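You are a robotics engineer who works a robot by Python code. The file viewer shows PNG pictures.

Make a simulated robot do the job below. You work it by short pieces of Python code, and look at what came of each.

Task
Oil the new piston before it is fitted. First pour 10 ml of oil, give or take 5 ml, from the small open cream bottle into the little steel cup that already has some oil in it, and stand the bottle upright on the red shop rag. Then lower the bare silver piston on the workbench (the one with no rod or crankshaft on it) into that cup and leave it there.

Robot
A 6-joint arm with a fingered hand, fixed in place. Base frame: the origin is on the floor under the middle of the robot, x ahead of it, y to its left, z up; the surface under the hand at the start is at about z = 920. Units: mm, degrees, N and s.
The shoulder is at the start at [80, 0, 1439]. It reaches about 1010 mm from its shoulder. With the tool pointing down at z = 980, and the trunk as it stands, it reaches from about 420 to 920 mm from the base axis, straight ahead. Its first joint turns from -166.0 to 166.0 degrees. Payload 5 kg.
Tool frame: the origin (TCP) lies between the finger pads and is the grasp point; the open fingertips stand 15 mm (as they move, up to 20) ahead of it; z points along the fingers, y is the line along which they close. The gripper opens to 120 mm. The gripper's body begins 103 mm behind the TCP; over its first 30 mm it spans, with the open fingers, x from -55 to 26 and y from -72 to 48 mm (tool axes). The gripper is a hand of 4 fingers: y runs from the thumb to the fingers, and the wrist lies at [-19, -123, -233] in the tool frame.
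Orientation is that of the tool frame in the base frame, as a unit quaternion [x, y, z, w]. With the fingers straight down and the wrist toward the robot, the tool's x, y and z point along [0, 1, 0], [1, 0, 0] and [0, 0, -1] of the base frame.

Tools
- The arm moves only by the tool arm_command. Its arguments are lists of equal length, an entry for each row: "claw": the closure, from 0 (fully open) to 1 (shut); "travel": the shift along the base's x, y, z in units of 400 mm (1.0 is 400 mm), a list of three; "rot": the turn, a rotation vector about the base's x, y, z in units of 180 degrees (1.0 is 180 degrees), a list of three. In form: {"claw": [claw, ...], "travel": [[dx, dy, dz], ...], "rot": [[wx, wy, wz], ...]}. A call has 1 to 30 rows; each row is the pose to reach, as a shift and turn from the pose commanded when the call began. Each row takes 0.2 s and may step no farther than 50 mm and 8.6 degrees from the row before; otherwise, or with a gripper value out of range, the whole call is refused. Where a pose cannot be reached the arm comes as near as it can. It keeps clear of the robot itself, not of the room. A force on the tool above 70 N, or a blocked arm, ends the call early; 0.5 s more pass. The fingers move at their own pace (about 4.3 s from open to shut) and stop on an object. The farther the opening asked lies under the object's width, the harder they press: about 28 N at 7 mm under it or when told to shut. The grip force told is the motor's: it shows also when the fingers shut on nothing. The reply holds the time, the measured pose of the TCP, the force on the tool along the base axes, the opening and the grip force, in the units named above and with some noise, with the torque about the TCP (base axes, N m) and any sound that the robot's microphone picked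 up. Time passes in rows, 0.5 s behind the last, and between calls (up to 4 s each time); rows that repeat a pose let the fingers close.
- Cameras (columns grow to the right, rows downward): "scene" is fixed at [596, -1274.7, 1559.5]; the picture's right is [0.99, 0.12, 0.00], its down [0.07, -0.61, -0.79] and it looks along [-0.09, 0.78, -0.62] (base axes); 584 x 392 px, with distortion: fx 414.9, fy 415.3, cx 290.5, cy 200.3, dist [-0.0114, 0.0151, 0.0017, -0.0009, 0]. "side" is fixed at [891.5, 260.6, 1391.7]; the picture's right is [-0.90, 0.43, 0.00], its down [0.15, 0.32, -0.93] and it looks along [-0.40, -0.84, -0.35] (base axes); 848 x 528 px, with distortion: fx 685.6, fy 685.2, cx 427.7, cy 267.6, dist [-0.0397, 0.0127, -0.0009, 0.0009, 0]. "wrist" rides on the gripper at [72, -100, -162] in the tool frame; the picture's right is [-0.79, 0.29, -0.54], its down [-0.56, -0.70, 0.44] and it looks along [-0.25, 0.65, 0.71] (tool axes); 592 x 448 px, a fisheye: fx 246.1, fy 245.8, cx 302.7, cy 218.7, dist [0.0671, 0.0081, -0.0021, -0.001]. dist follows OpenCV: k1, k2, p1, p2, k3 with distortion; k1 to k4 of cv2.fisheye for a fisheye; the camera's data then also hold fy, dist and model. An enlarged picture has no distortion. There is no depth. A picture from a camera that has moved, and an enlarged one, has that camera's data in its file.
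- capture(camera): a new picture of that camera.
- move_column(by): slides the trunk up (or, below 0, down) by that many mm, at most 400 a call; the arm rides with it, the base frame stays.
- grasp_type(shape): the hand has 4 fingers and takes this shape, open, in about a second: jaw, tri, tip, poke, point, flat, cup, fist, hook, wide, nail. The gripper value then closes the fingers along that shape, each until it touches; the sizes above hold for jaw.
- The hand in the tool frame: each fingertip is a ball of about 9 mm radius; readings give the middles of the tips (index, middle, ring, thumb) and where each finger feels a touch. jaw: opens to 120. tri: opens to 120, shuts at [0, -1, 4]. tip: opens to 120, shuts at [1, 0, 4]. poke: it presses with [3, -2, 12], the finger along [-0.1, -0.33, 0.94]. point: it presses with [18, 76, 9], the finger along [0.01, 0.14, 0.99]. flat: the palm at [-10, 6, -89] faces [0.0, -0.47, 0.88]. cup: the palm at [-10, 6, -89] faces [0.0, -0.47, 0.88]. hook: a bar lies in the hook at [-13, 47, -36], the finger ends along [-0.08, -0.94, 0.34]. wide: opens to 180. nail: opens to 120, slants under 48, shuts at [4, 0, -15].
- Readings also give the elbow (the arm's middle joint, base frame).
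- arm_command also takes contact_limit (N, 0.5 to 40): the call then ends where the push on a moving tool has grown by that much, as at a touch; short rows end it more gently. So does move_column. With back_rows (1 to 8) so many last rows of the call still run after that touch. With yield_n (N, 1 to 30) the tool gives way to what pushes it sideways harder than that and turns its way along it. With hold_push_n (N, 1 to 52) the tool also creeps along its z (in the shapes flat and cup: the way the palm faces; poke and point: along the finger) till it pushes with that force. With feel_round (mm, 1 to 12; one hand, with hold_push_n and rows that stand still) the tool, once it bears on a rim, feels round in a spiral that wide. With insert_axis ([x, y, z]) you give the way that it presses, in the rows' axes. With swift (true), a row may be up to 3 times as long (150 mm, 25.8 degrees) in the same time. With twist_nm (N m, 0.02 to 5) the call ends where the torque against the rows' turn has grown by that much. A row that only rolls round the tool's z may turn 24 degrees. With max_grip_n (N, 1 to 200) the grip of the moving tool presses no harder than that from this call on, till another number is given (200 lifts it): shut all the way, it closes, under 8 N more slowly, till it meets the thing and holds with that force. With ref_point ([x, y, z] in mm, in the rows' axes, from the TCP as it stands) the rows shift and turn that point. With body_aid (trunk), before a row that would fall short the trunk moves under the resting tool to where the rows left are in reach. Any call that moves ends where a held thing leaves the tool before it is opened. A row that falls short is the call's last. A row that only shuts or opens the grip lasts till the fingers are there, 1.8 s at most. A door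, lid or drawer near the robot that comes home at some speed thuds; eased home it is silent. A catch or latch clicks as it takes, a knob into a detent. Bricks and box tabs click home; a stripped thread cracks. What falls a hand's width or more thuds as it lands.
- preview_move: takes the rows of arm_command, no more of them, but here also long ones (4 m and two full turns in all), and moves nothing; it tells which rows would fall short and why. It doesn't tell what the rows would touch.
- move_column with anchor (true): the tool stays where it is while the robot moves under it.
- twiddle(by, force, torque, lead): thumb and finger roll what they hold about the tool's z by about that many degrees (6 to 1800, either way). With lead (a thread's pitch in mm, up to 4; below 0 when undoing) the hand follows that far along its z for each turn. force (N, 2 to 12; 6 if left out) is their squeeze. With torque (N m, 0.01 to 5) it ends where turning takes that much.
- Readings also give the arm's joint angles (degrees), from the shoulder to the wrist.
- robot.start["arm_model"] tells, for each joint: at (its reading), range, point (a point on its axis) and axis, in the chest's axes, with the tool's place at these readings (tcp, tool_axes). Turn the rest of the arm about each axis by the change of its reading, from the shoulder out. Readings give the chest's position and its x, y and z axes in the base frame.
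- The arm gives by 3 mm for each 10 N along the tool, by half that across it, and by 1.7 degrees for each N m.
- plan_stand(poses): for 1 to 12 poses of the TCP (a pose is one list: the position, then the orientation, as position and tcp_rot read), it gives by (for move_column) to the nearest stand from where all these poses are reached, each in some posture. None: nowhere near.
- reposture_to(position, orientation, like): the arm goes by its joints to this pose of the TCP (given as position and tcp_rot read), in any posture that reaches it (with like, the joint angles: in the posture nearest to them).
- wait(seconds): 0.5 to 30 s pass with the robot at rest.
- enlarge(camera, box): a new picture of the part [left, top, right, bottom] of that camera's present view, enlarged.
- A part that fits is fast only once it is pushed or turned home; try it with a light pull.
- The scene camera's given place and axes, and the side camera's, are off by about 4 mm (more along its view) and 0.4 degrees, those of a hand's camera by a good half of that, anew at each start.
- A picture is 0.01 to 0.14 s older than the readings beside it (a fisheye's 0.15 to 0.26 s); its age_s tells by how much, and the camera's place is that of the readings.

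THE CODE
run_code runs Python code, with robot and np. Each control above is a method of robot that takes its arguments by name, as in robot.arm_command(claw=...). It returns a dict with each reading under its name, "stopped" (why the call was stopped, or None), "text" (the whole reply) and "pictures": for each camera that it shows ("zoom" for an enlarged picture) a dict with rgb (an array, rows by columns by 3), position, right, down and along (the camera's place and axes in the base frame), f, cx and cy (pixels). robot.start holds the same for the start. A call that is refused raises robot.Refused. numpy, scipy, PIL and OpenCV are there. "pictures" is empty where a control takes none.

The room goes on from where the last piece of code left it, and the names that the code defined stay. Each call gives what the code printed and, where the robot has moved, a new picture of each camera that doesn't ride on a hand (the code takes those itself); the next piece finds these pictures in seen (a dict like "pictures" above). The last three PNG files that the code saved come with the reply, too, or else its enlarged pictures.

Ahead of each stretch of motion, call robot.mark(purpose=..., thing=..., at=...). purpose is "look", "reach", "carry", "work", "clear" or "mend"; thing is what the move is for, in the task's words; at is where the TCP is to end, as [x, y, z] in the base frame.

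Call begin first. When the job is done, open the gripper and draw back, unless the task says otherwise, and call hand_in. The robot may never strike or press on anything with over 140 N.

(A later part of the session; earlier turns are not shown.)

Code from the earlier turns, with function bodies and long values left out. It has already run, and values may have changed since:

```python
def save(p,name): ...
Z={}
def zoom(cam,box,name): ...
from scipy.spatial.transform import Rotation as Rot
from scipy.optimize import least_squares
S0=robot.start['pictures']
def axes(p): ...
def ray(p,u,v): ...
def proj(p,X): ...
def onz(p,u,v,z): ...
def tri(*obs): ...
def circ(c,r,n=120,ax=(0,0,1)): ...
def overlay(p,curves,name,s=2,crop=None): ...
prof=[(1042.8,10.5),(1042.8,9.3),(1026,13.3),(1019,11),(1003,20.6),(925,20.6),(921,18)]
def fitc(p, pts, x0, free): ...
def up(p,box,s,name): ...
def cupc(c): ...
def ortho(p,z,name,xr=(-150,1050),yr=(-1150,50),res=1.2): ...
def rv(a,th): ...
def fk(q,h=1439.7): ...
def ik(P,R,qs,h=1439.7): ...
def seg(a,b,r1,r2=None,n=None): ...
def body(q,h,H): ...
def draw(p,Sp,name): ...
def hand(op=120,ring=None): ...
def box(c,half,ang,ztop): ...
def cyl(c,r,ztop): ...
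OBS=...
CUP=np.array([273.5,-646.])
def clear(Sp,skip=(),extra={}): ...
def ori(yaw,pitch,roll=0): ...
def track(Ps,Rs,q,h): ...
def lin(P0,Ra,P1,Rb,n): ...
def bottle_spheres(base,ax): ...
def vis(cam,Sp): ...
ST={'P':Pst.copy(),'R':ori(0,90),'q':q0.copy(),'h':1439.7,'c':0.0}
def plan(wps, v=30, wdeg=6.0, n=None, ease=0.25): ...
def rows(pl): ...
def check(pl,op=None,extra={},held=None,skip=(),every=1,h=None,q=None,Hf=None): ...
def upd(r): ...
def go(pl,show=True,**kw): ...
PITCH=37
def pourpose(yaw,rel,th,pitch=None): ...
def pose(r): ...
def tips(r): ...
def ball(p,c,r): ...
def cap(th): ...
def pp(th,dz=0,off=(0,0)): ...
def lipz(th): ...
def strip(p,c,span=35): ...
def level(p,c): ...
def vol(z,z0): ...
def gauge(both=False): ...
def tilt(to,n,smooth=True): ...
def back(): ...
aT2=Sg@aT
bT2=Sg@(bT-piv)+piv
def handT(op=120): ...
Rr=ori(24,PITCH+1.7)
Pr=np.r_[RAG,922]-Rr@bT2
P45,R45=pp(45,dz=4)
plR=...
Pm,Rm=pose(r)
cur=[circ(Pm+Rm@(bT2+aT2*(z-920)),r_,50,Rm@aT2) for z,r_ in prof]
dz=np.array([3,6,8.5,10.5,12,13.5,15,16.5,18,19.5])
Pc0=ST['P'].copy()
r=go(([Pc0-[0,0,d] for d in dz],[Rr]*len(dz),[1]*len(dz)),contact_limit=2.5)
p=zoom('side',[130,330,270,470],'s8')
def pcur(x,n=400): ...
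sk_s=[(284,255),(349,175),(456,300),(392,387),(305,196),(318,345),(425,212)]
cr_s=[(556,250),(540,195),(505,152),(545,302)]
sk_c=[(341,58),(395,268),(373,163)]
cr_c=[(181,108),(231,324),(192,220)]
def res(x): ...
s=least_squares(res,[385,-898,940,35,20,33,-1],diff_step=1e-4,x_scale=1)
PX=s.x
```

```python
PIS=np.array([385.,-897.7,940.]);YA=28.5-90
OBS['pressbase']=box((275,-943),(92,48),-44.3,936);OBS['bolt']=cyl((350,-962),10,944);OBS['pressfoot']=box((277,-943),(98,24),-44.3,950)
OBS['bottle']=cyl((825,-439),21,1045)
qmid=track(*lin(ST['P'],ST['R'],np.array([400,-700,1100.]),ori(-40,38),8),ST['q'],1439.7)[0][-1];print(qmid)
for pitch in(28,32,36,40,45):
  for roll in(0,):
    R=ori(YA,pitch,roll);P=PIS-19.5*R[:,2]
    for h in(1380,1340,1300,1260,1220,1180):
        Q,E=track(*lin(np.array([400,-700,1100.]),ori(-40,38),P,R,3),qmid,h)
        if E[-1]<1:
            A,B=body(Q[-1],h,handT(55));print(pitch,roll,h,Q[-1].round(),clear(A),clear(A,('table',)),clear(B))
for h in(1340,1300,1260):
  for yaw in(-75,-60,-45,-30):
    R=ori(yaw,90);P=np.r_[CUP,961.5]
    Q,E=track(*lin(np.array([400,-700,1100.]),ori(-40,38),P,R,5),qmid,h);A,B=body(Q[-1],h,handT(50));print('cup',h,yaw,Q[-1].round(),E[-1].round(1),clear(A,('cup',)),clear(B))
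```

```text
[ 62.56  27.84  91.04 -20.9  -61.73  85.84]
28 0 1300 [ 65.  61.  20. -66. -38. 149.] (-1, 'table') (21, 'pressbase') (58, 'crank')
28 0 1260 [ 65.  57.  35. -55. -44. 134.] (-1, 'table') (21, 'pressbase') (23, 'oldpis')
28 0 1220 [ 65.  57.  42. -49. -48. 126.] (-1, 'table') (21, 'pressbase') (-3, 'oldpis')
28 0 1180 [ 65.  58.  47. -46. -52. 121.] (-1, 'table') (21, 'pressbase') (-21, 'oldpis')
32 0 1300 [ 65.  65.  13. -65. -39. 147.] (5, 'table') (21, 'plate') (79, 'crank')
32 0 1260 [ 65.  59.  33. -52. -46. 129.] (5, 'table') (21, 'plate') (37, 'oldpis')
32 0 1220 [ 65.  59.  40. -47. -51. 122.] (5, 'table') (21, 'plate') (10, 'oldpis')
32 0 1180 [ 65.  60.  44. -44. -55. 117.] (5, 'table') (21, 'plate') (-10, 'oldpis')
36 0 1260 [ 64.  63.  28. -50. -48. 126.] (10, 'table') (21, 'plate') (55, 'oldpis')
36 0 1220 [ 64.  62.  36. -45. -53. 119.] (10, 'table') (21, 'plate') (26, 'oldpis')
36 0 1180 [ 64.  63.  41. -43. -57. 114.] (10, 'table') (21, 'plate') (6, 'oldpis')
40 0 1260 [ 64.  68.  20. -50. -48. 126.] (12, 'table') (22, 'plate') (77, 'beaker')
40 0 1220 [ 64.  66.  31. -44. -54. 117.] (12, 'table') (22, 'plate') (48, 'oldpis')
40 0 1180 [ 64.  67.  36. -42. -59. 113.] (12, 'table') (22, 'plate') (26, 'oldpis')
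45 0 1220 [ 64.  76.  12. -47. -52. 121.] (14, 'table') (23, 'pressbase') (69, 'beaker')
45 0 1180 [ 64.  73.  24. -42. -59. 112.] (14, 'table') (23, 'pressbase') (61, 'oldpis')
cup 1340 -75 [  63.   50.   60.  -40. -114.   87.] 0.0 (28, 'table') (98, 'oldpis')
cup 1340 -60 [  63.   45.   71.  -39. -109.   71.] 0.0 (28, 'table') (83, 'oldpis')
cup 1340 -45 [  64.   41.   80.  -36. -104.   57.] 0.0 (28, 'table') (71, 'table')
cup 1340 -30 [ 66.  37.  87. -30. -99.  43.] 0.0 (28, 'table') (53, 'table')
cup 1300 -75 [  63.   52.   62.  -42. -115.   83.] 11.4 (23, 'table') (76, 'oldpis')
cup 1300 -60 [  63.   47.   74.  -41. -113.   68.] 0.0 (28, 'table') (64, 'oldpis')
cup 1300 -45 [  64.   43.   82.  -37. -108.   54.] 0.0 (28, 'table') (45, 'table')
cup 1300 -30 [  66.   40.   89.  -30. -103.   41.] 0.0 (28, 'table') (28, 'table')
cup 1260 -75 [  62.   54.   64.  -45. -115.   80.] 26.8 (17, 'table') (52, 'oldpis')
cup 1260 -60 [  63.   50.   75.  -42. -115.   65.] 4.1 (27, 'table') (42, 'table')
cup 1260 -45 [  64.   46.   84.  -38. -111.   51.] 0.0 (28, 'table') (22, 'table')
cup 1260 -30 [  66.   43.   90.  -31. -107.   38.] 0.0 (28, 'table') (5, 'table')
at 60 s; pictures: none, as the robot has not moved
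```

```python
Rp=ori(YA,39);Pp=PIS-19.5*Rp[:,2];Ppre=Pp-32*Rp[:,2];print(Pp,Ppre)
ST['R']=Rr;ST['P']=np.array([823.4,-437.1,985.2]);ST['c']=.42
Pc0=ST['P'].copy()
plP=plan([(Pc0-65*Rr[:,2],Rr,.42),((610,-505,1110),ori(2,39),.5),((440,-665,1160),ori(-40,39),.56),(Ppre+[0,0,190],Rp,.56)],v=36,wdeg=6.2,ease=.2)
print(len(plP[0]));check(plP,Hf=handT)
print(robot.preview_move(**rows(plP))['text'])
q=track(plP[0],plP[1],ST['q'],1439.7)[0][-1]
for h in(1440,1400,1360,1320,1280,1250):
    A,B=body(q,h,handT(53));print(h,clear(A),clear(A,('table',)),clear(B))
print(robot.plan_stand(poses=[[*Pp.tolist(),*Rot.from_matrix(Rp).as_quat().tolist()]])['text'])
```

```text
[ 377.77 -884.38  952.27] [ 365.9  -862.53  972.41]
25
0 [ 821. -438.  988.] [ 38.  46.  40.  32. -31.  27.] 0.0 step 4 0.0 (12, 'bottle') (39, 'engine') 
1 [ 814. -442.  995.] [ 39.  44.  44.  31. -33.  28.] 0.0 step 11 0.0 (11, 'bottle') (42, 'engine') 
2 [ 801. -448. 1006.] [ 40.  43.  49.  30. -37.  30.] 0.0 step 18 0.0 (14, 'bottle') (45, 'engine') 
3 [ 783. -455. 1021.] [ 42.  40.  55.  29. -41.  31.] 0.0 step 25 0.0 (24, 'bottle') (49, 'engine') 
4 [ 758. -464. 1038.] [ 44.  38.  63.  28. -47.  32.] 0.0 step 32 0.6 (43, 'bottle') (56, 'engine') 
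5 [ 727. -472. 1057.] [ 45.  35.  72.  24. -51.  37.] 0.0 step 37 2.7 (48, 'spray') (67, 'engine') 
6 [ 695. -479. 1073.] [ 47.  31.  81.  20. -55.  43.] 0.0 step 37 4.3 (47, 'spray') (81, 'engine') 
7 [ 662. -487. 1089.] [ 48.  28.  89.  15. -59.  49.] 0.0 step 37 5.2 (53, 'spray') (98, 'engine') 
8 [ 631. -497. 1102.] [ 49.  26.  95.  10. -62.  54.] 0.0 step 35 5.4 (62, 'spray') (111, 'table') 
9 [ 603. -508. 1113.] [ 50.  25. 100.   6. -65.  58.] 0.0 step 33 5.1 (70, 'spray') (109, 'table') 
10 [ 575. -525. 1123.] [ 51.  24. 103.   2. -67.  62.] 0.0 step 34 5.7 (79, 'spray') (108, 'table') 
11 [ 547. -545. 1133.] [ 52.  24. 105.  -3. -69.  67.] 0.0 step 36 6.4 (95, 'spray') (108, 'table') 
12 [ 520. -568. 1142.] [ 53.  24. 105.  -9. -71.  72.] 0.0 step 37 6.8 (116, 'spray') (109, 'table') 
13 [ 494. -594. 1149.] [ 54.  26. 105. -14. -72.  76.] 0.0 step 37 6.8 (118, 'beaker') (111, 'table') 
14 [ 471. -621. 1155.] [ 55.  27. 103. -18. -73.  80.] 0.0 step 36 6.4 (112, 'beaker') (115, 'table') 
15 [ 450. -649. 1159.] [ 56.  30. 100. -22. -73.  84.] 0.0 step 35 5.7 (109, 'beaker') (121, 'table') 
16 [ 433. -677. 1160.] [ 57.  32.  96. -26. -73.  87.] 0.0 step 33 4.7 (107, 'beaker') (130, 'table') 
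17 [ 417. -706. 1161.] [ 59.  35.  91. -28. -72.  91.] 0.0 step 34 4.3 (104, 'beaker') (142, 'table') 
18 [ 403. -738. 1162.] [ 60.  38.  84. -31. -71.  94.] 0.0 step 35 4.0 (96, 'beaker') (156, 'studs') 
19 [ 390. -772. 1162.] [ 61.  42.  77. -34. -69.  98.] 0.0 step 36 3.7 (93, 'beaker') (161, 'studs') 
20 [ 380. -803. 1162.] [ 63.  46.  68. -36. -66. 102.] 0.0 step 33 3.0 (95, 'beaker') (170, 'studs') 
21 [ 373. -829. 1162.] [ 63.  50.  60. -38. -64. 106.] 0.0 step 26 2.1 (83, 'ram') (181, 'studs') 
22 [ 369. -847. 1162.] [ 64.  54.  53. -40. -61. 109.] 0.0 step 19 1.4 (68, 'ram') (193, 'studs') 
23 [ 367. -859. 1162.] [ 64.  56.  49. -41. -60. 111.] 0.0 step 12 0.8 (60, 'ram') (202, 'studs') 
24 [ 366. -863. 1162.] [ 65.  57.  47. -41. -59. 112.] 0.0 step 4 0.2 (57, 'ram') (205, 'studs') 
every row is in reach
fingertips at the last pose, as now bent (base frame): [[350.0, -883.0, 1168.0], [342.0, -871.0, 1152.0], [331.0, -789.0, 1187.0], [392.0, -852.0, 1161.0]]
1440 (57, 'ram') (57, 'ram') (205, 'studs')
1400 (51, 'ram') (51, 'ram') (173, 'studs')
1360 (46, 'press') (46, 'press') (144, 'studs')
1320 (43, 'press') (43, 'press') (104, 'oldpis')
1280 (43, 'press') (43, 'press') (65, 'oldpis')
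1250 (30, 'plate') (30, 'plate') (36, 'oldpis')
by: None
at 60 s; pictures: scene, side
```

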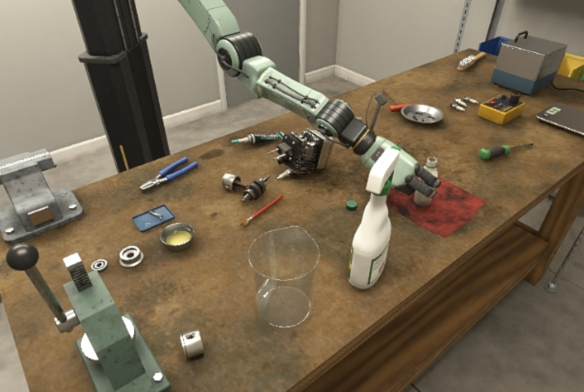

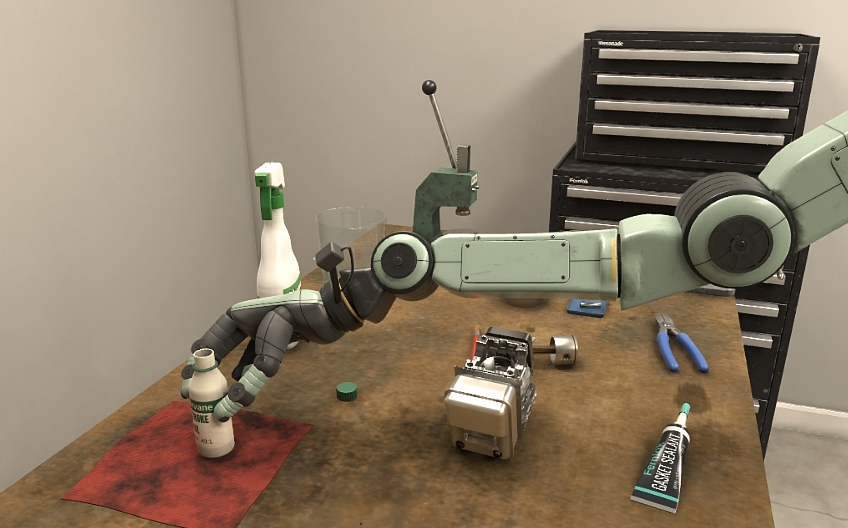

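```python
for pitch in(39,35,30):
    R=ori(YA,pitch);P=PIS-19.5*R[:,2]
    print(pitch,robot.plan_stand(poses=[[*P.tolist(),*Rot.from_matrix(R).as_quat().tolist()]])['text'])
    for dh in(160,190,230):
        pl=(plP[0]+[P-15*R[:,2]+[0,0,dh],P+[0,0,dh]],plP[1]+[R]*2,plP[2]+[.56]*2)
        print(pitch,dh,robot.preview_move(**rows(pl))['text'].split('\n')[0])
p=zoom('side',[480,120,848,360],'s9');A,B=body(ST['q'],1439.7,handT(35));draw(p,B,'o1.png')
p=zoom('scene',[150,0,420,200],'c9');draw(p,B,'o2.png')
print('nozzle',tri((S0['side'],262,180),(S0['scene'],396,149)))
```

```text
39 by: None
39 160 every row is in reach
39 190 every row is in reach
39 230 every row is in reach
35 by: None
35 160 every row is in reach
35 190 every row is in reach
35 230 every row is in reach
30 by: -300.0
30 160 every row is in reach
30 190 every row is in reach
30 230 every row is in reach
s9 (527, 848, 3) {'position': array([ 891.5,  260.6, 1391.7]), 'right': array([-0.9 ,  0.43,  0.  ]), 'down': array([ 0.15,  0.32, -0.93]), 'along': array([-0.4 , -0.84, -0.35]), 'f': 1484.6, 'cx': -93.6, 'cy': 323.4, 'age_s': 0.04}
c9 (391, 584, 3) {'position': array([  596. , -1274.7,  1559.5]), 'right': array([0.99, 0.12, 0.  ]), 'down': array([ 0.07, -0.61, -0.79]), 'along': array([-0.09,  0.78, -0.62]), 'f': 808.5, 'cx': 302.2, 'cy': 392.0, 'age_s': 0.028}
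nozzle (array([ 706.16, -629.46, 1180.1 ]), [0.3, 0.3])
at 60 s; pictures: scene, side, o1.png, c9.png, o2.png
```

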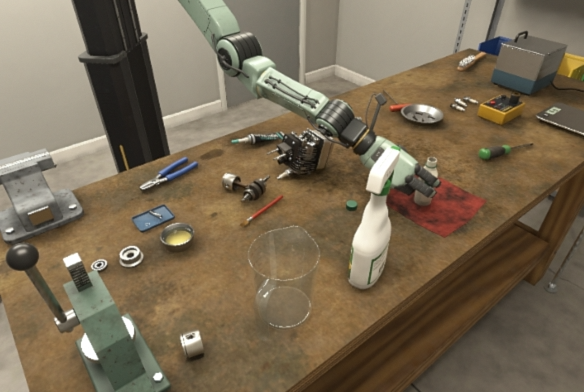

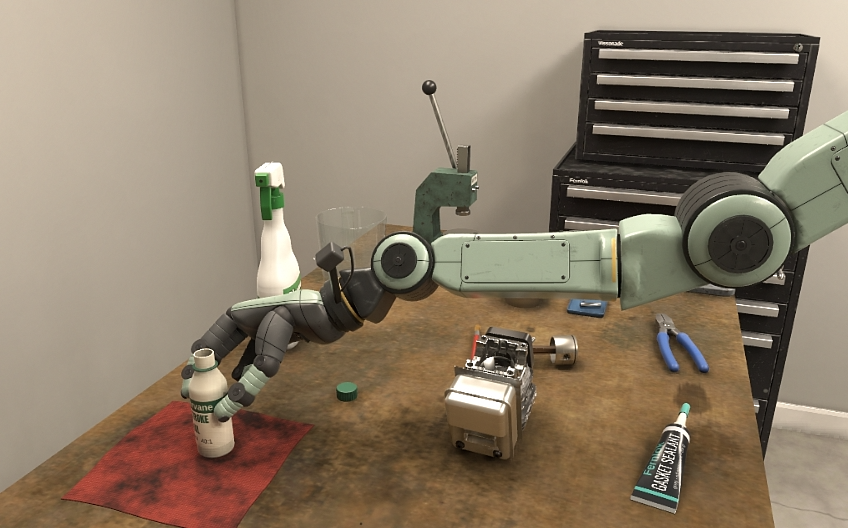

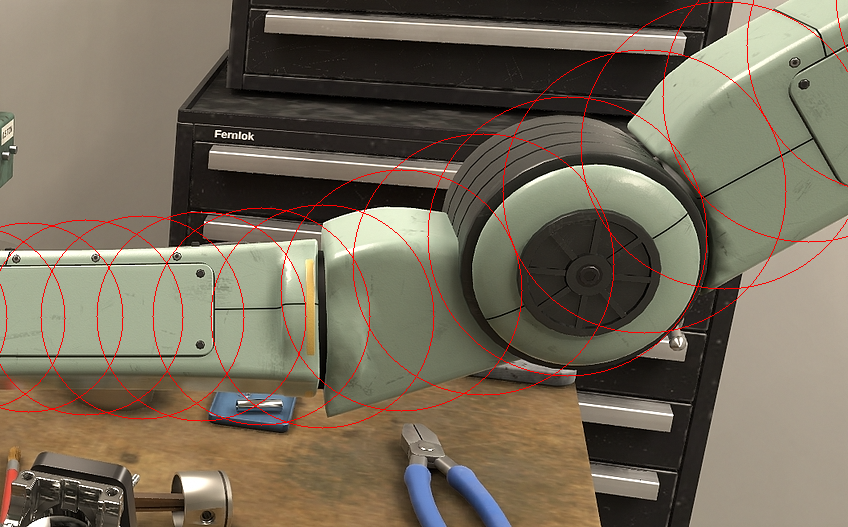

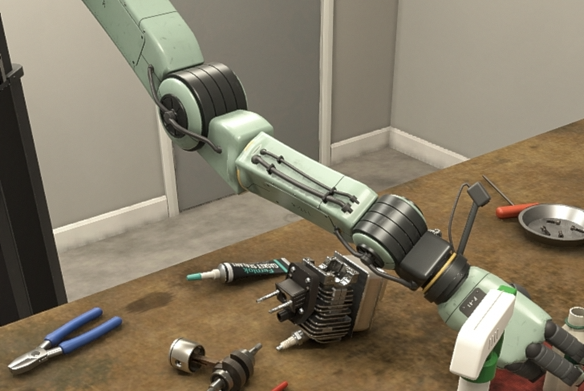

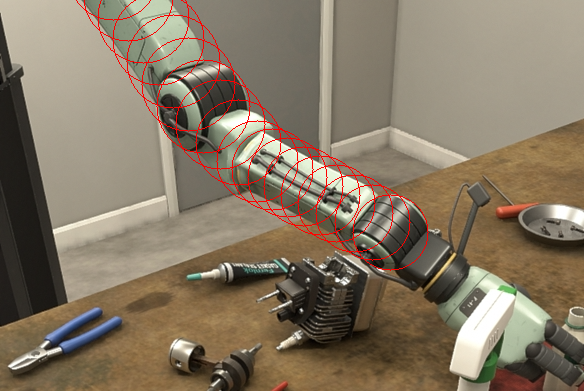

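```python
robot.mark(purpose='clear',thing='bottle on the red shop rag',at=(Pc0-65*Rr[:,2]).tolist())
ST['c']=1
r=go(([Pc0],[Rr],[.42]))
p=zoom('side',[130,330,270,470],'s8')
```

```text
time: 61.8
position: [822.7, -438.3, 984.8]
tcp_rot: [0.883, 0.188, 0.42, -0.089]
contact_force: [-0.2, -0.5, -0.2]
mean force: [-0.03, 0.0, 0.39]
ft_torque: [-0.05, 0.0, 0.01]
opening: 69.6
grasp_force: 0.0
shape: tri
fingertips: [[11.1, 43.5, 4.6], [-12.1, 42.8, 4.7], [-32.9, -8.7, -64.9], [-1.1, -44.7, 4.1]]
joint angles: [38.0, 46.2, 0.0, 38.8, 31.6, -30.3, 26.8]
elbow: [331.4, -198.3, 1184.6]
joints allow a turn about the tool's z of: [50.0, 0.0]
trunk travel left (down, up): [-719.0, 121.0]
chest position: [0.2, -0.5, 1439.7]
chest axes: [[1.0, 0.0, -0.0001], [0.0, 1.0, 0.0002], [0.0001, -0.0002, 1.0]]
cmd [ 823.4 -437.1  985.2]
s8 (527, 848, 3) {'position': array([ 891.5,  260.6, 1391.7]), 'right': array([-0.9 ,  0.43,  0.  ]), 'down': array([ 0.15,  0.32, -0.93]), 'along': array([-0.4 , -0.84, -0.35]), 'f': 2537.2, 'cx': 1274.1, 'cy': -232.1, 'age_s': 0.035}
at 62 s; pictures: scene, side, s8.png
```

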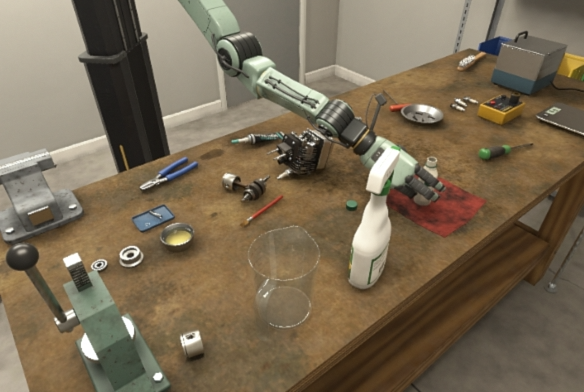

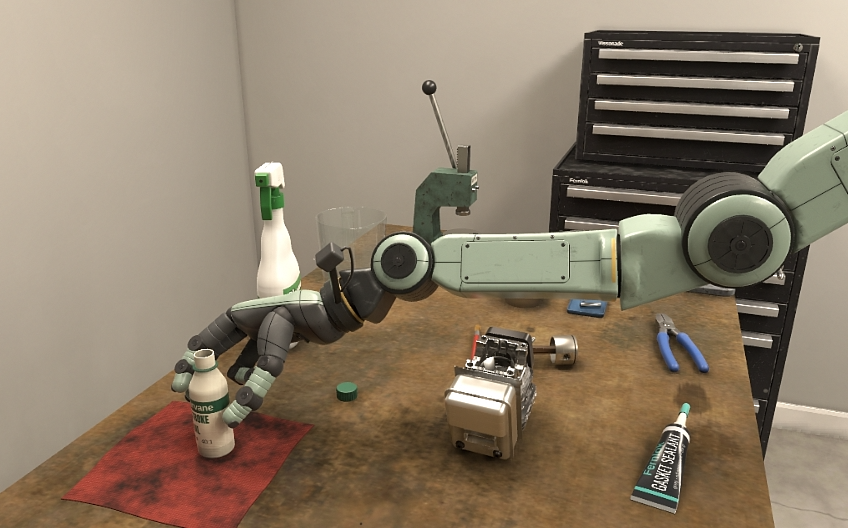

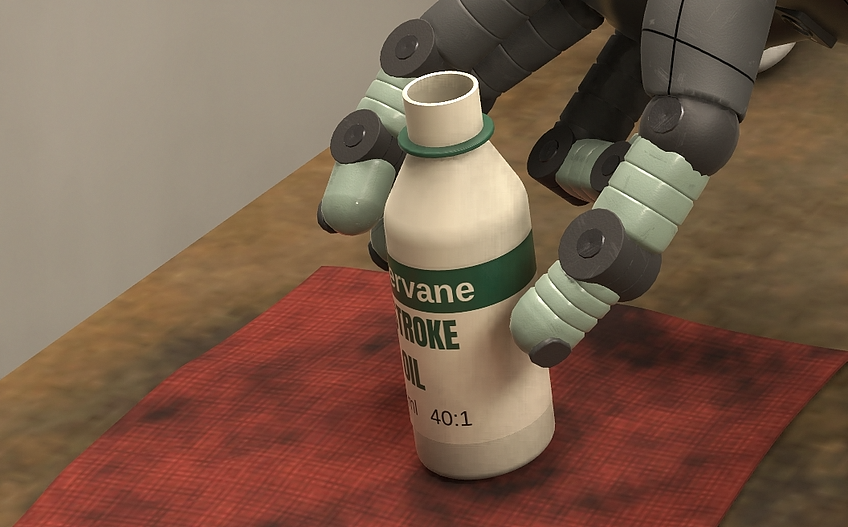

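```python
DH=180
Rp=ori(YA,38);Pp=PIS-19.5*Rp[:,2];Ppre=Pp-30*Rp[:,2]
plP=plan([(Pc0-65*Rr[:,2],Rr,.42),((610,-500,1108),ori(2,38.5),.5),((440,-665,1148),ori(-40,38),.58),(Ppre+[0,0,DH],Rp,.58)],v=36,wdeg=6.2,ease=.2)
check(plP,Hf=handT,every=3)
robot.mark(purpose='reach',thing='bare silver piston',at=Pp.tolist())
r=go(plP)
assert not r['stopped'] and np.linalg.norm(np.array(r['position'])-ST['P'])<4 and abs(ST['h']-1439.7)<3
r=robot.move_column(by=-DH);upd(r);print(r['text']);ST['P']=ST['P']-[0,0,DH]
T=tips(r)
p=zoom('scene',[140,290,235,370],'c10');overlay(p,[ball(p,t,9) for t in T]+list(pcur(PX,60)),'o1.png',2)
p=zoom('side',[375,210,465,275],'s10')
p=zoom('wrist',[235,215,335,315],'w10');overlay(p,[ball(p,t,9) for t in T]+list(pcur(PX,60)),'w10.png',1)
overlay(Z['c10'],[ball(Z['c10'],t,9) for t in T]+list(pcur(PX,60)),'o1.png',2)
```

```text
0 [ 821. -438.  988.] [ 38.  46.  40.  32. -31.  27.] 0.0 step 4 0.0 (12, 'bottle') (39, 'engine') 
3 [ 783. -455. 1021.] [ 42.  41.  55.  29. -41.  31.] 0.0 step 25 0.0 (24, 'bottle') (49, 'engine') 
6 [ 694. -477. 1074.] [ 46.  31.  82.  20. -55.  43.] 0.0 step 37 4.3 (49, 'spray') (81, 'engine') 
9 [ 601. -504. 1111.] [ 50.  24. 100.   6. -64.  59.] 0.0 step 32 5.1 (74, 'spray') (108, 'table') 
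12 [ 518. -565. 1134.] [ 53.  23. 106.  -9. -69.  72.] 0.0 step 37 6.8 (118, 'spray') (107, 'table') 
15 [ 450. -649. 1147.] [ 56.  28.  99. -23. -71.  85.] 0.0 step 35 5.7 (101, 'beaker') (117, 'table') 
18 [ 403. -740. 1150.] [ 60.  37.  84. -31. -68.  96.] 0.0 step 35 4.0 (86, 'beaker') (152, 'studs') 
21 [ 373. -830. 1150.] [ 64.  50.  59. -39. -61. 108.] 0.0 step 26 2.1 (81, 'ram') (175, 'studs') 
24 [ 366. -863. 1150.] [ 65.  56.  46. -43. -57. 114.] 0.0 step 4 0.2 (56, 'ram') (199, 'studs') 
time: 67.2
position: [367.6, -863.0, 1151.2]
tcp_rot: [0.774, -0.458, 0.377, 0.221]
contact_force: [-0.5, 0.7, -0.3]
ft_torque: [-0.03, -0.01, 0.0]
opening: 50.0
grasp_force: 0.0
shape: tri
fingertips: [[11.2, 32.6, 5.4], [-11.4, 33.4, 4.8], [-32.7, -9.0, -65.1], [0.0, -34.9, 3.5]]
joint angles: [64.6, 56.2, 0.0, 46.1, -41.9, -57.3, 113.5]
elbow: [234.0, -325.5, 1245.7]
joints allow a turn about the tool's z of: [30.0, -60.0]
trunk travel left (down, up): [-719.0, 121.0]
chest position: [0.1, -0.6, 1439.7]
chest axes: [[1.0, 0.0, 0.0], [0.0, 1.0, 0.0002], [0.0, -0.0002, 1.0]]
cmd [ 366.39 -863.42 1150.48]
time: 69.8
position: [366.9, -862.1, 971.6]
tcp_rot: [0.774, -0.458, 0.377, 0.221]
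contact_force: [-0.2, 1.0, 0.0]
ft_torque: [0.0, 0.0, 0.01]
opening: 50.0
grasp_force: 0.0
shape: tri
fingertips: [[11.2, 32.6, 5.4], [-11.4, 33.4, 4.8], [-32.7, -9.0, -65.1], [0.0, -34.9, 3.5]]
joint angles: [64.6, 56.3, 0.0, 46.1, -42.0, -57.4, 113.5]
elbow: [236.1, -328.1, 1067.4]
trunk travel left (down, up): [-539.0, 301.0]
chest position: [-1.0, -0.1, 1262.4]
chest axes: [[1.0, 0.0, 0.0001], [0.0, 1.0, 0.0], [-0.0001, 0.0, 1.0]]
c10 (391, 584, 3) {'position': array([  596. , -1274.7,  1559.5]), 'right': array([0.99, 0.12, 0.  ]), 'down': array([ 0.07, -0.61, -0.79]), 'along': array([-0.09,  0.78, -0.62]), 'f': 2033.3, 'cx': 796.6, 'cy': -438.7, 'age_s': 0.042}
s10 (527, 848, 3) {'position': array([ 891.5,  260.6, 1391.7]), 'right': array([-0.9 ,  0.43,  0.  ]), 'down': array([ 0.15,  0.32, -0.93]), 'along': array([-0.4 , -0.84, -0.35]), 'f': 5547.2, 'cx': 486.2, 'cy': 466.5, 'age_s': 0.054}
w10 (592, 592, 3) {'position': array([ 414.4, -742.8, 1128.2]), 'right': array([-0.69,  0.66, -0.28]), 'down': array([ 0.62,  0.34, -0.71]), 'along': array([-0.38, -0.67, -0.64]), 'f': 1367.9, 'cx': 402.2, 'cy': 21.2, 'age_s': 0.202}
at 70 s; pictures: scene, side, s10.png, w10.png, o1.png
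```

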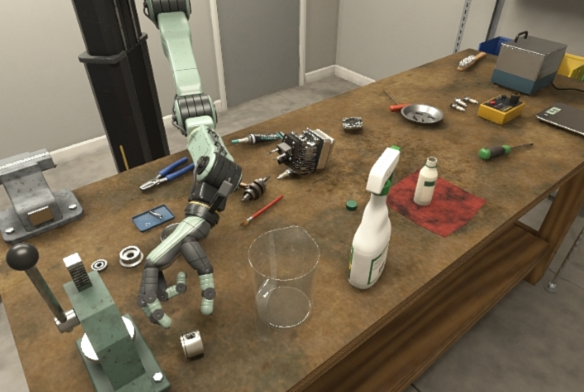

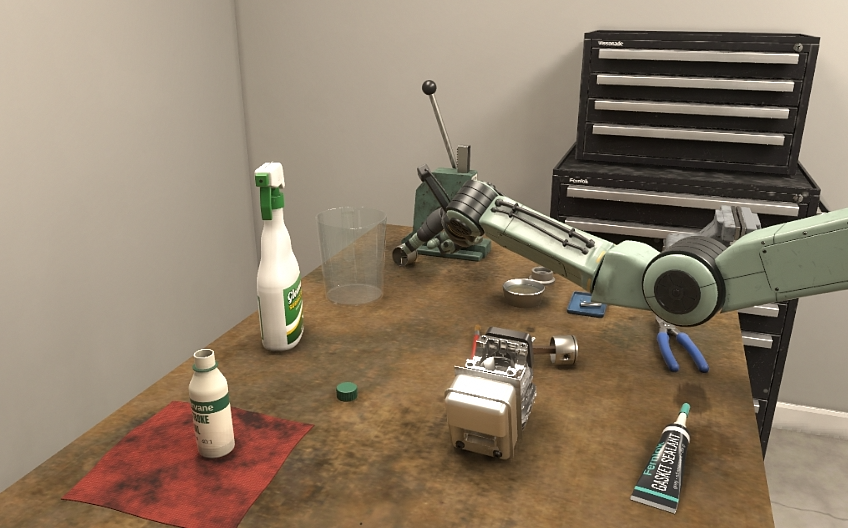

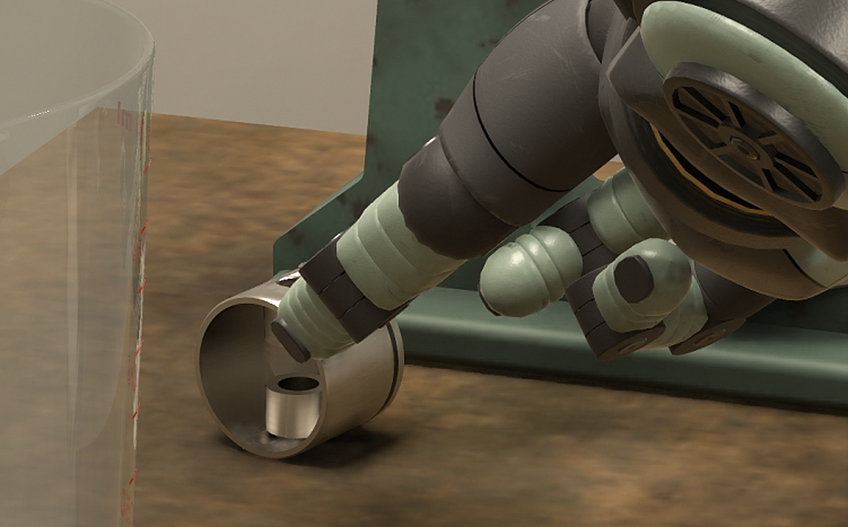

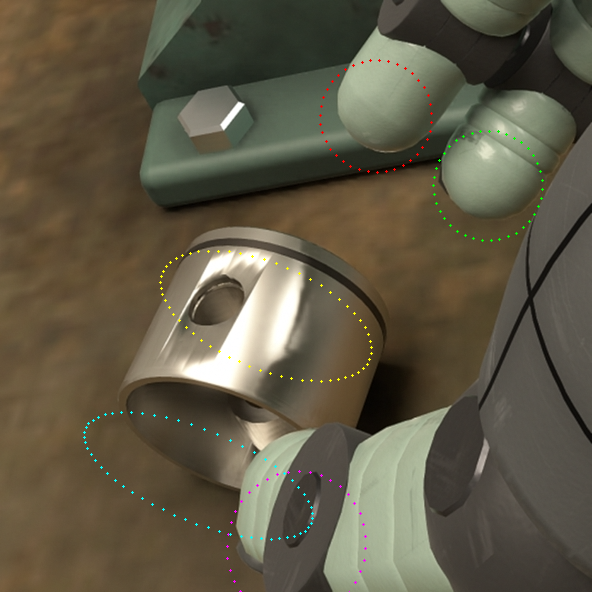

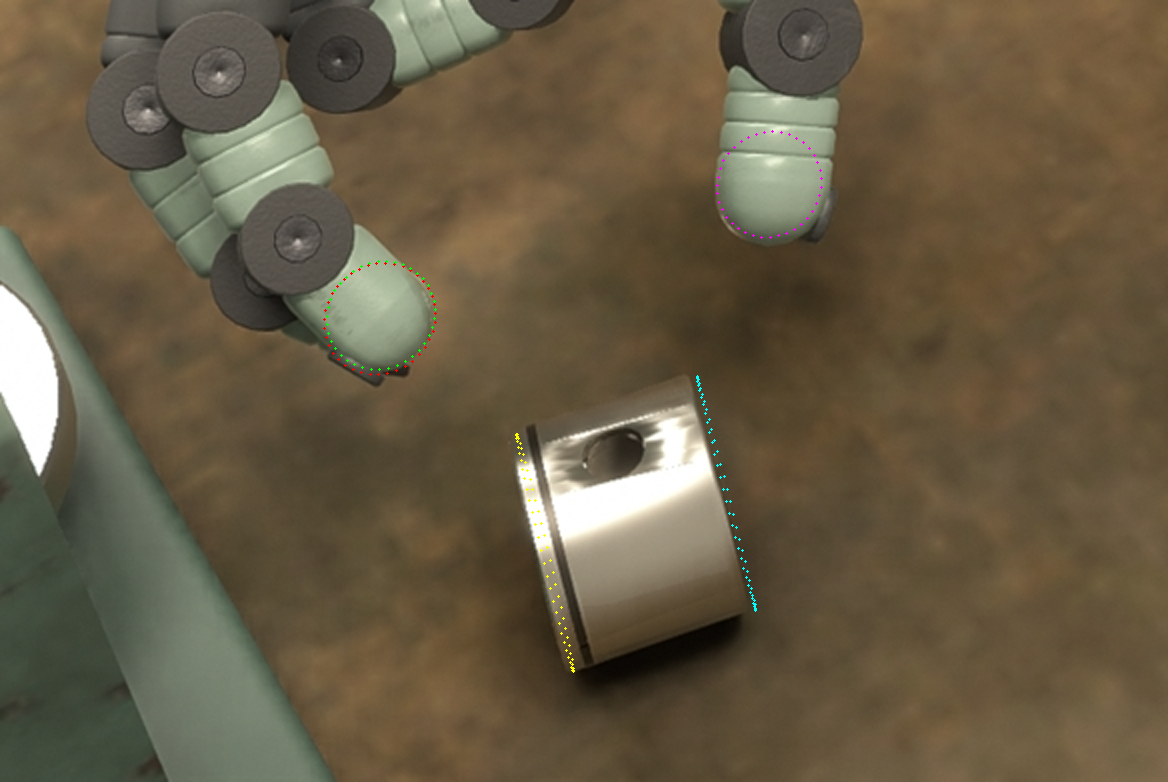

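```python
p=Z['s10'];overlay(p,[ball(p,t,9) for t in T]+list(pcur(PX,60)),'o1.png',2,[180,190,730,480])
print('pred side',proj(p,T),'scene',proj(Z['c10'],T),'wrist',proj(Z['w10'],T))
print('hole side+scene',tri((Z['sp'],417,157),(Z['c10'],307,227)))
print('hole wrist+scene',tri((Z['w10'],218,302),(Z['c10'],307,227)),tri((Z['w10'],218-6,302+16),(Z['c10'],307,227)))
print('thumb',T[3],tri((p,311,325),(Z['c10'],387,94)))
print('index/middle',T[:2],tri((p,517,281),(Z['c10'],189.5,158.5)))
print(robot.capture(camera='wrist')['text'])
```

```text
pred side [[473.68 201.56]
 [524.29 280.38]
 [662.99 274.96]
 [333.27 312.37]] scene [[189.6  158.9 ]
 [190.09 157.12]
 [263.7  -67.57]
 [384.2   91.65]] wrist [[375.75 115.89]
 [487.46 185.05]
 [906.25 356.5 ]
 [296.31 544.  ]]
hole side+scene (array([ 385.48, -897.83,  959.69]), [0.5, 0.5])
hole wrist+scene (array([ 381.8, -896.9,  959. ]), [2.8, 2.8]) (array([ 382.89, -896.48,  958.11]), [1.4, 1.4])
thumb [ 398.8  -847.66  969.55] (array([ 401.83, -848.59,  967.85]), [2.3, 2.3])
index/middle [[ 343.72 -887.62  976.96]
 [ 336.1  -875.34  959.56]] (array([ 336.87, -876.42,  959.65]), [0.7, 0.7])
taken
at 70 s; pictures: o1.png
```

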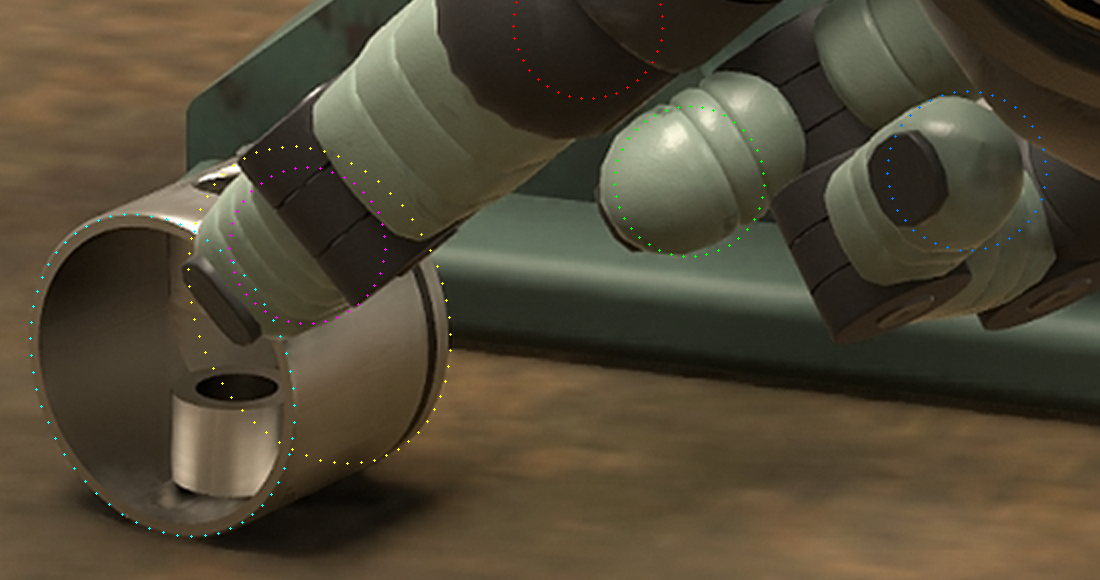

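```python
PIS=np.array([383.9,-896.6,939.6])
Pp=PIS-18.5*Rp[:,2]+0.8*Rp[:,1]-np.array([.4,.7,.6])
pl=plan([(Pp,Rp,.64)],n=6)
check(pl,Hf=handT,every=2);pv=robot.preview_move(**rows(pl))['text'];print(pv)
assert 'every row' in pv
robot.mark(purpose='reach',thing='bare silver piston',at=Pp.tolist())
r=go(pl)
Pm,Rm=pose(r);loc=Rm.T@(PIS-Pm);print('piston in tool',loc)
if abs(loc[0])<2.2 and abs(loc[2]-18.5)<2 and not r['stopped']:
    r=go(([Pp]*2,[Rp]*2,[1,1]),max_grip_n=10)
zoom('scene',[160,305,225,365],'c11');zoom('side',[380,225,450,275],'s11');zoom('wrist',[235,215,335,315],'w11')
```

```text
0 [ 367. -865.  969.] [ 65.  57.  44. -43. -56. 115.] 0.0 step 2 0.0 (28, 'table') (40, 'oldpis') 
2 [ 371. -874.  960.] [ 65.  59.  37. -45. -53. 119.] 0.0 step 7 0.0 (20, 'table') (49, 'oldpis') 
4 [ 375. -883.  952.] [ 65.  64.  26. -49. -49. 125.] 0.0 step 7 0.0 (11, 'table') (65, 'oldpis') 
5 [ 376. -885.  950.] [ 65.  65.  24. -50. -48. 126.] 0.0 step 2 0.0 (10, 'table') (69, 'oldpis') 
every row is in reach
fingertips at the last pose, as now bent (base frame): [[353.0, -909.0, 957.0], [345.0, -897.0, 938.0], [350.0, -817.0, 965.0], [408.0, -869.0, 949.0]]
time: 71.3
position: [376.3, -884.1, 951.4]
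tcp_rot: [0.774, -0.458, 0.377, 0.221]
contact_force: [0.0, -1.4, 0.4]
ft_torque: [-0.01, -0.01, -0.01]
opening: 43.8
grasp_force: 0.1
shape: tri
fingertips: [[11.2, 31.4, 5.0], [-11.9, 30.7, 3.6], [-33.2, -7.6, -66.4], [0.3, -31.0, 2.7]]
joint angles: [64.6, 64.5, 0.0, 25.4, -48.7, -48.5, 124.5]
elbow: [246.0, -347.2, 1119.7]
joints allow a turn about the tool's z of: [0.0, -60.0]
trunk travel left (down, up): [-539.0, 301.0]
chest position: [-0.9, -0.3, 1262.4]
chest axes: [[1.0, 0.0, 0.0], [0.0, 1.0, 0.0002], [0.0, -0.0002, 1.0]]
cmd [ 375.84 -884.87  950.39]
piston in tool [-0.25 -0.58 18.78]
time: 73.0
position: [376.4, -884.3, 951.0]
tcp_rot: [0.775, -0.459, 0.375, 0.221]
contact_force: [-0.1, 0.1, -1.2]
mean force: [0.09, 0.08, -0.07]
ft_torque: [0.01, 0.01, 0.02]
opening: 22.9
grasp_force: 7.0
shape: tri
fingertips: [[11.1, 18.3, 3.5], [-11.4, 19.0, 3.7], [-33.0, -9.0, -73.6], [0.8, -19.5, 3.3]]
touch: [[11.1, 12.1, 1.7], [-10.6, 11.9, 2.2], -, [2.2, -14.6, -2.2]]
joint angles: [64.6, 64.7, 0.0, 25.0, -48.8, -48.4, 124.7]
elbow: [245.7, -345.1, 1119.3]
joints allow a turn about the tool's z of: [0.0, -60.0]
trunk travel left (down, up): [-539.0, 301.0]
chest position: [-0.8, -0.4, 1262.4]
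chest axes: [[1.0, 0.0, -0.0001], [0.0, 1.0, 0.0003], [0.0001, -0.0003, 1.0]]
cmd [ 375.84 -884.87  950.39]
c11 (391, 584, 3) {'position': array([  596. , -1274.7,  1559.5]), 'right': array([0.99, 0.12, 0.  ]), 'down': array([ 0.07, -0.61, -0.79]), 'along': array([-0.09,  0.78, -0.62]), 'f': 2710.1, 'cx': 931.6, 'cy': -682.4, 'age_s': 0.047}
s11 (527, 848, 3) {'position': array([ 891.5,  260.6, 1391.7]), 'right': array([-0.9 ,  0.43,  0.  ]), 'down': array([ 0.15,  0.32, -0.93]), 'along': array([-0.4 , -0.84, -0.35]), 'f': 7216.9, 'cx': 557.8, 'cy': 448.3, 'age_s': 0.026}
w11 (592, 592, 3) {'position': array([ 424.3, -763.8, 1107.3]), 'right': array([-0.69,  0.66, -0.28]), 'down': array([ 0.62,  0.34, -0.71]), 'along': array([-0.38, -0.67, -0.64]), 'f': 1367.9, 'cx': 402.2, 'cy': 21.2, 'age_s': 0.207}
at 73 s; pictures: scene, side, c11.png, s11.png, w11.png
```

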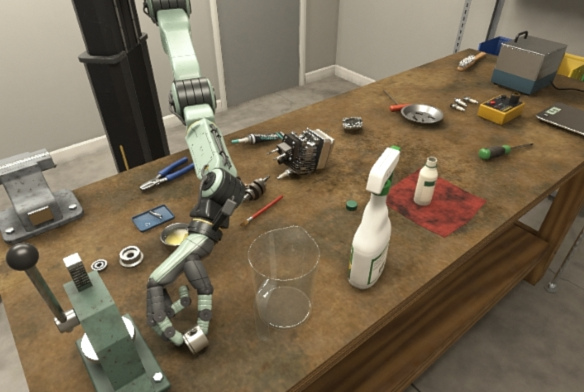

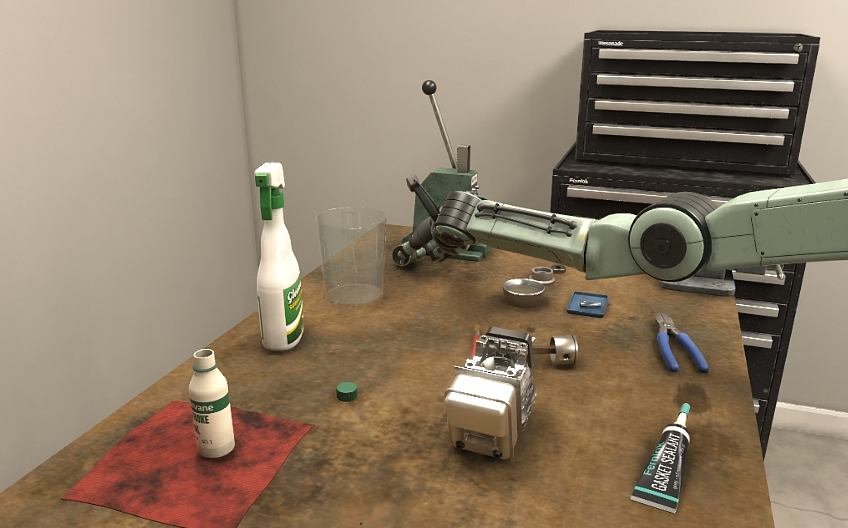

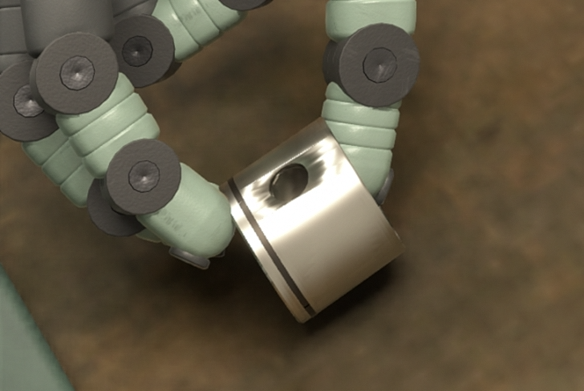

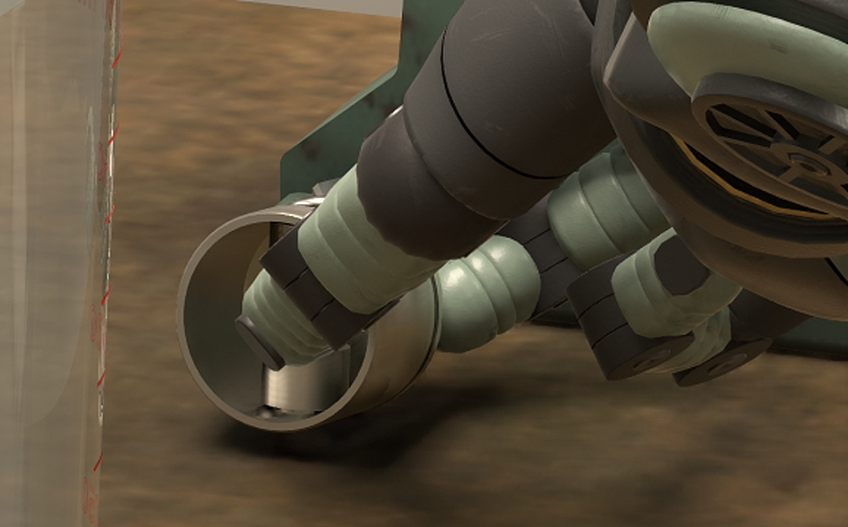

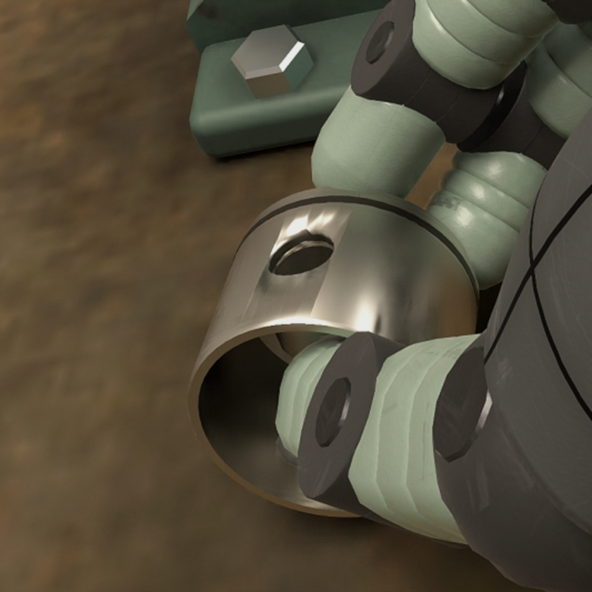

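```python
r=robot.wait(seconds=1);upd(r);print(r['text'])
zoom('scene',[160,305,225,365],'c11');zoom('side',[380,225,450,275],'s11');zoom('wrist',[235,215,335,315],'w11')
```

```text
time: 74.0
position: [376.4, -884.4, 951.1]
tcp_rot: [0.774, -0.459, 0.376, 0.221]
contact_force: [0.1, -0.1, -0.1]
mean force: [-0.15, -0.04, -0.33]
ft_torque: [-0.02, 0.02, -0.04]
opening: 23.9
grasp_force: 7.2
shape: tri
fingertips: [[11.1, 18.3, 3.5], [-11.4, 19.0, 3.7], [-32.8, -5.3, -77.3], [0.8, -19.5, 3.3]]
touch: [[11.3, 12.5, 2.0], [-11.6, 11.4, 2.2], -, [1.8, -15.1, -1.1]]
joint angles: [64.6, 64.7, 0.0, 25.0, -48.8, -48.4, 124.7]
elbow: [245.7, -345.1, 1119.3]
trunk travel left (down, up): [-539.0, 301.0]
chest position: [-0.8, -0.4, 1262.4]
chest axes: [[1.0, 0.0, -0.0001], [0.0, 1.0, 0.0003], [0.0001, -0.0003, 1.0]]
c11 (391, 584, 3) {'position': array([  596. , -1274.7,  1559.5]), 'right': array([0.99, 0.12, 0.  ]), 'down': array([ 0.07, -0.61, -0.79]), 'along': array([-0.09,  0.78, -0.62]), 'f': 2710.1, 'cx': 931.6, 'cy': -682.4, 'age_s': 0.045}
s11 (527, 848, 3) {'position': array([ 891.5,  260.6, 1391.7]), 'right': array([-0.9 ,  0.43,  0.  ]), 'down': array([ 0.15,  0.32, -0.93]), 'along': array([-0.4 , -0.84, -0.35]), 'f': 7216.9, 'cx': 557.8, 'cy': 448.3, 'age_s': 0.057}
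w11 (592, 592, 3) {'position': array([ 424.3, -763.8, 1107.4]), 'right': array([-0.69,  0.66, -0.28]), 'down': array([ 0.62,  0.34, -0.71]), 'along': array([-0.38, -0.67, -0.64]), 'f': 1367.9, 'cx': 402.2, 'cy': 21.2, 'age_s': 0.204}
at 74 s; pictures: scene, side, c11.png, s11.png, w11.png
```

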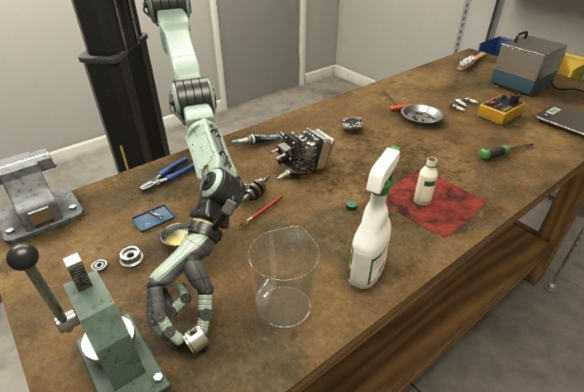

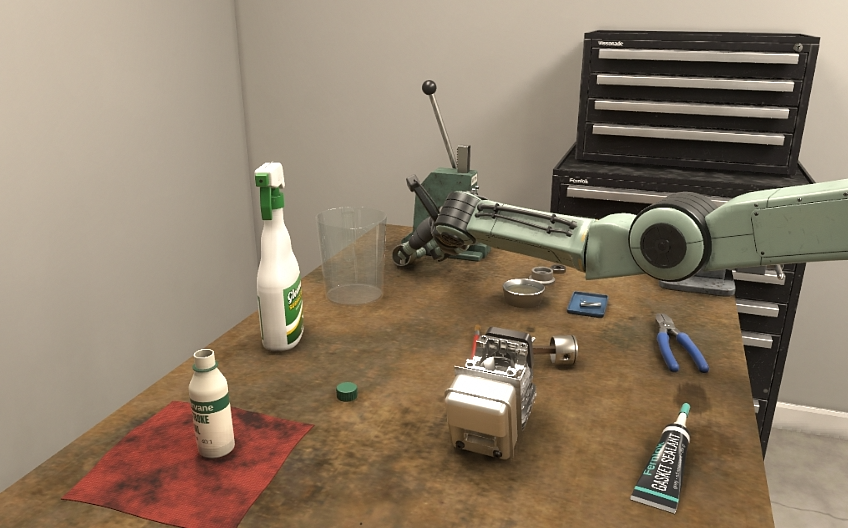

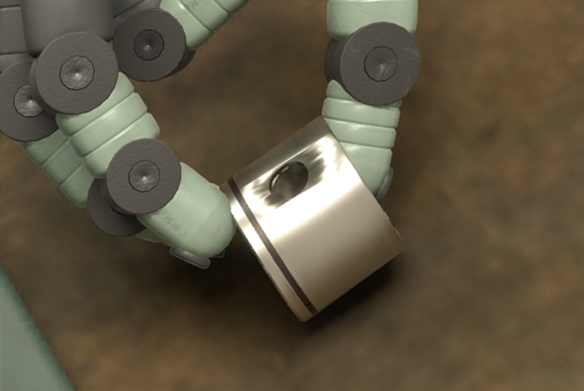

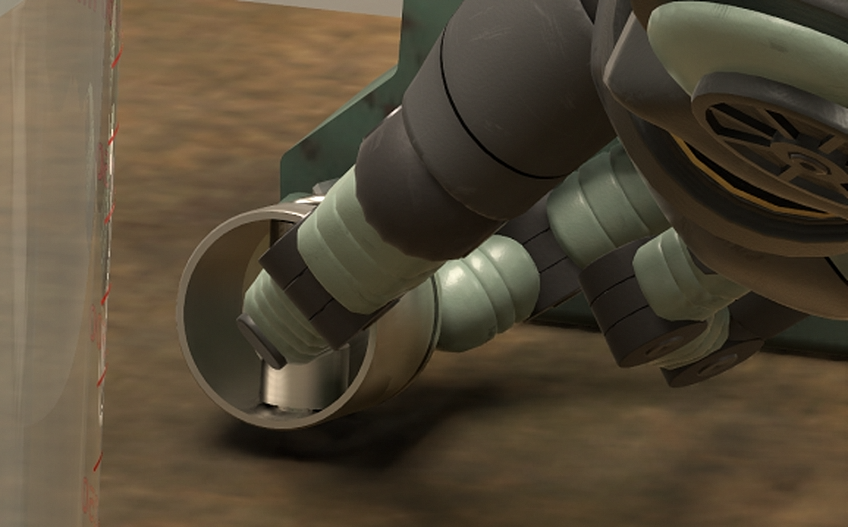

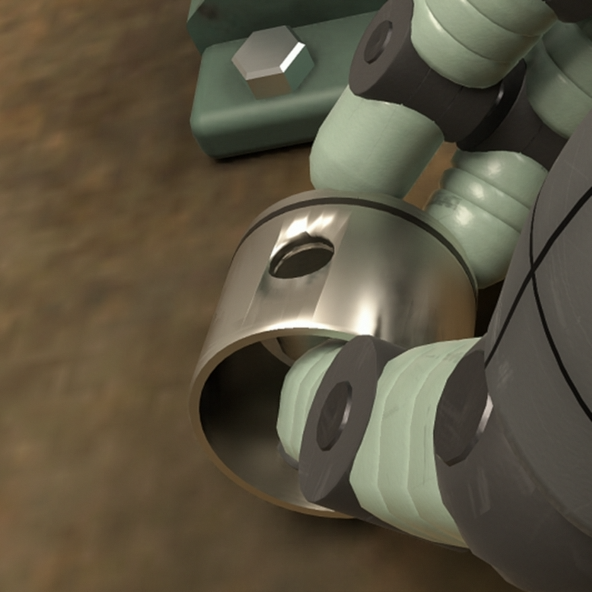

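```python
def pax(x): 
    a,e=np.radians(x[3:5]);return np.array([np.cos(a)*np.cos(e),np.sin(a)*np.cos(e),np.sin(e)])
def pc2(c,u,n=400): return circ(c+u*15.55,20.05,n,u),circ(c-u*15.55,20.05,n,u)
def fitp(obs,x0):
    def res(x):
        cv=pc2(x[:3],pax(x),2000);o=[]
        for p,k,off,pts in obs:
            uv=proj(p,cv[k]+off);o+=[np.min(np.linalg.norm(uv-q,axis=1)) for q in pts]
        return o
    s=least_squares(res,x0,jac='3-point',diff_step=None,method='trf',x_scale=1);print(s.x,s.fun.round(1));return s.x
o0=np.zeros(3);oc=np.array([-1.5,0,0])
x=fitp([(Z['s11'],0,o0,[(177,315),(275,205),(283,429),(375,340),(205,237),(205,393),(340,408)]),(Z['s11'],1,o0,[(441,305),(436,345)]),
        (Z['c11'],0,oc,[(322,116),(405,252),(365,180)]),(Z['c11'],1,oc,[(223,182),(303,321)])],[385,-895,943,45,10])
Pm,Rm=pose(ST['r'])
cT=Rm.T@(x[:3]+[-1.5,1,-.2]-Pm);uT=Rm.T@pax(x);print('in tool',cT,uT,np.degrees(np.arcsin(uT)))
overlay(Z['s11'],pc2(x[:3],pax(x),80),'o1.png',2,[150,150,560,460]);overlay(Z['c11'],[c+oc for c in pc2(x[:3],pax(x),80)],'o2.png',2,[150,60,450,350])
```

```text
[ 390.23 -889.46  943.18   41.11   11.44] [1.8 4.8 1.2 1.5 0.2 0.5 2.2 2.3 0.2 2.6 4.7 0.6 5.4 3.2]
in tool [-0.51 -8.83 12.49] [ 0.02 -0.96 -0.29] [  1.34 -73.34 -16.61]
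at 74 s; pictures: o1.png, o2.png
```

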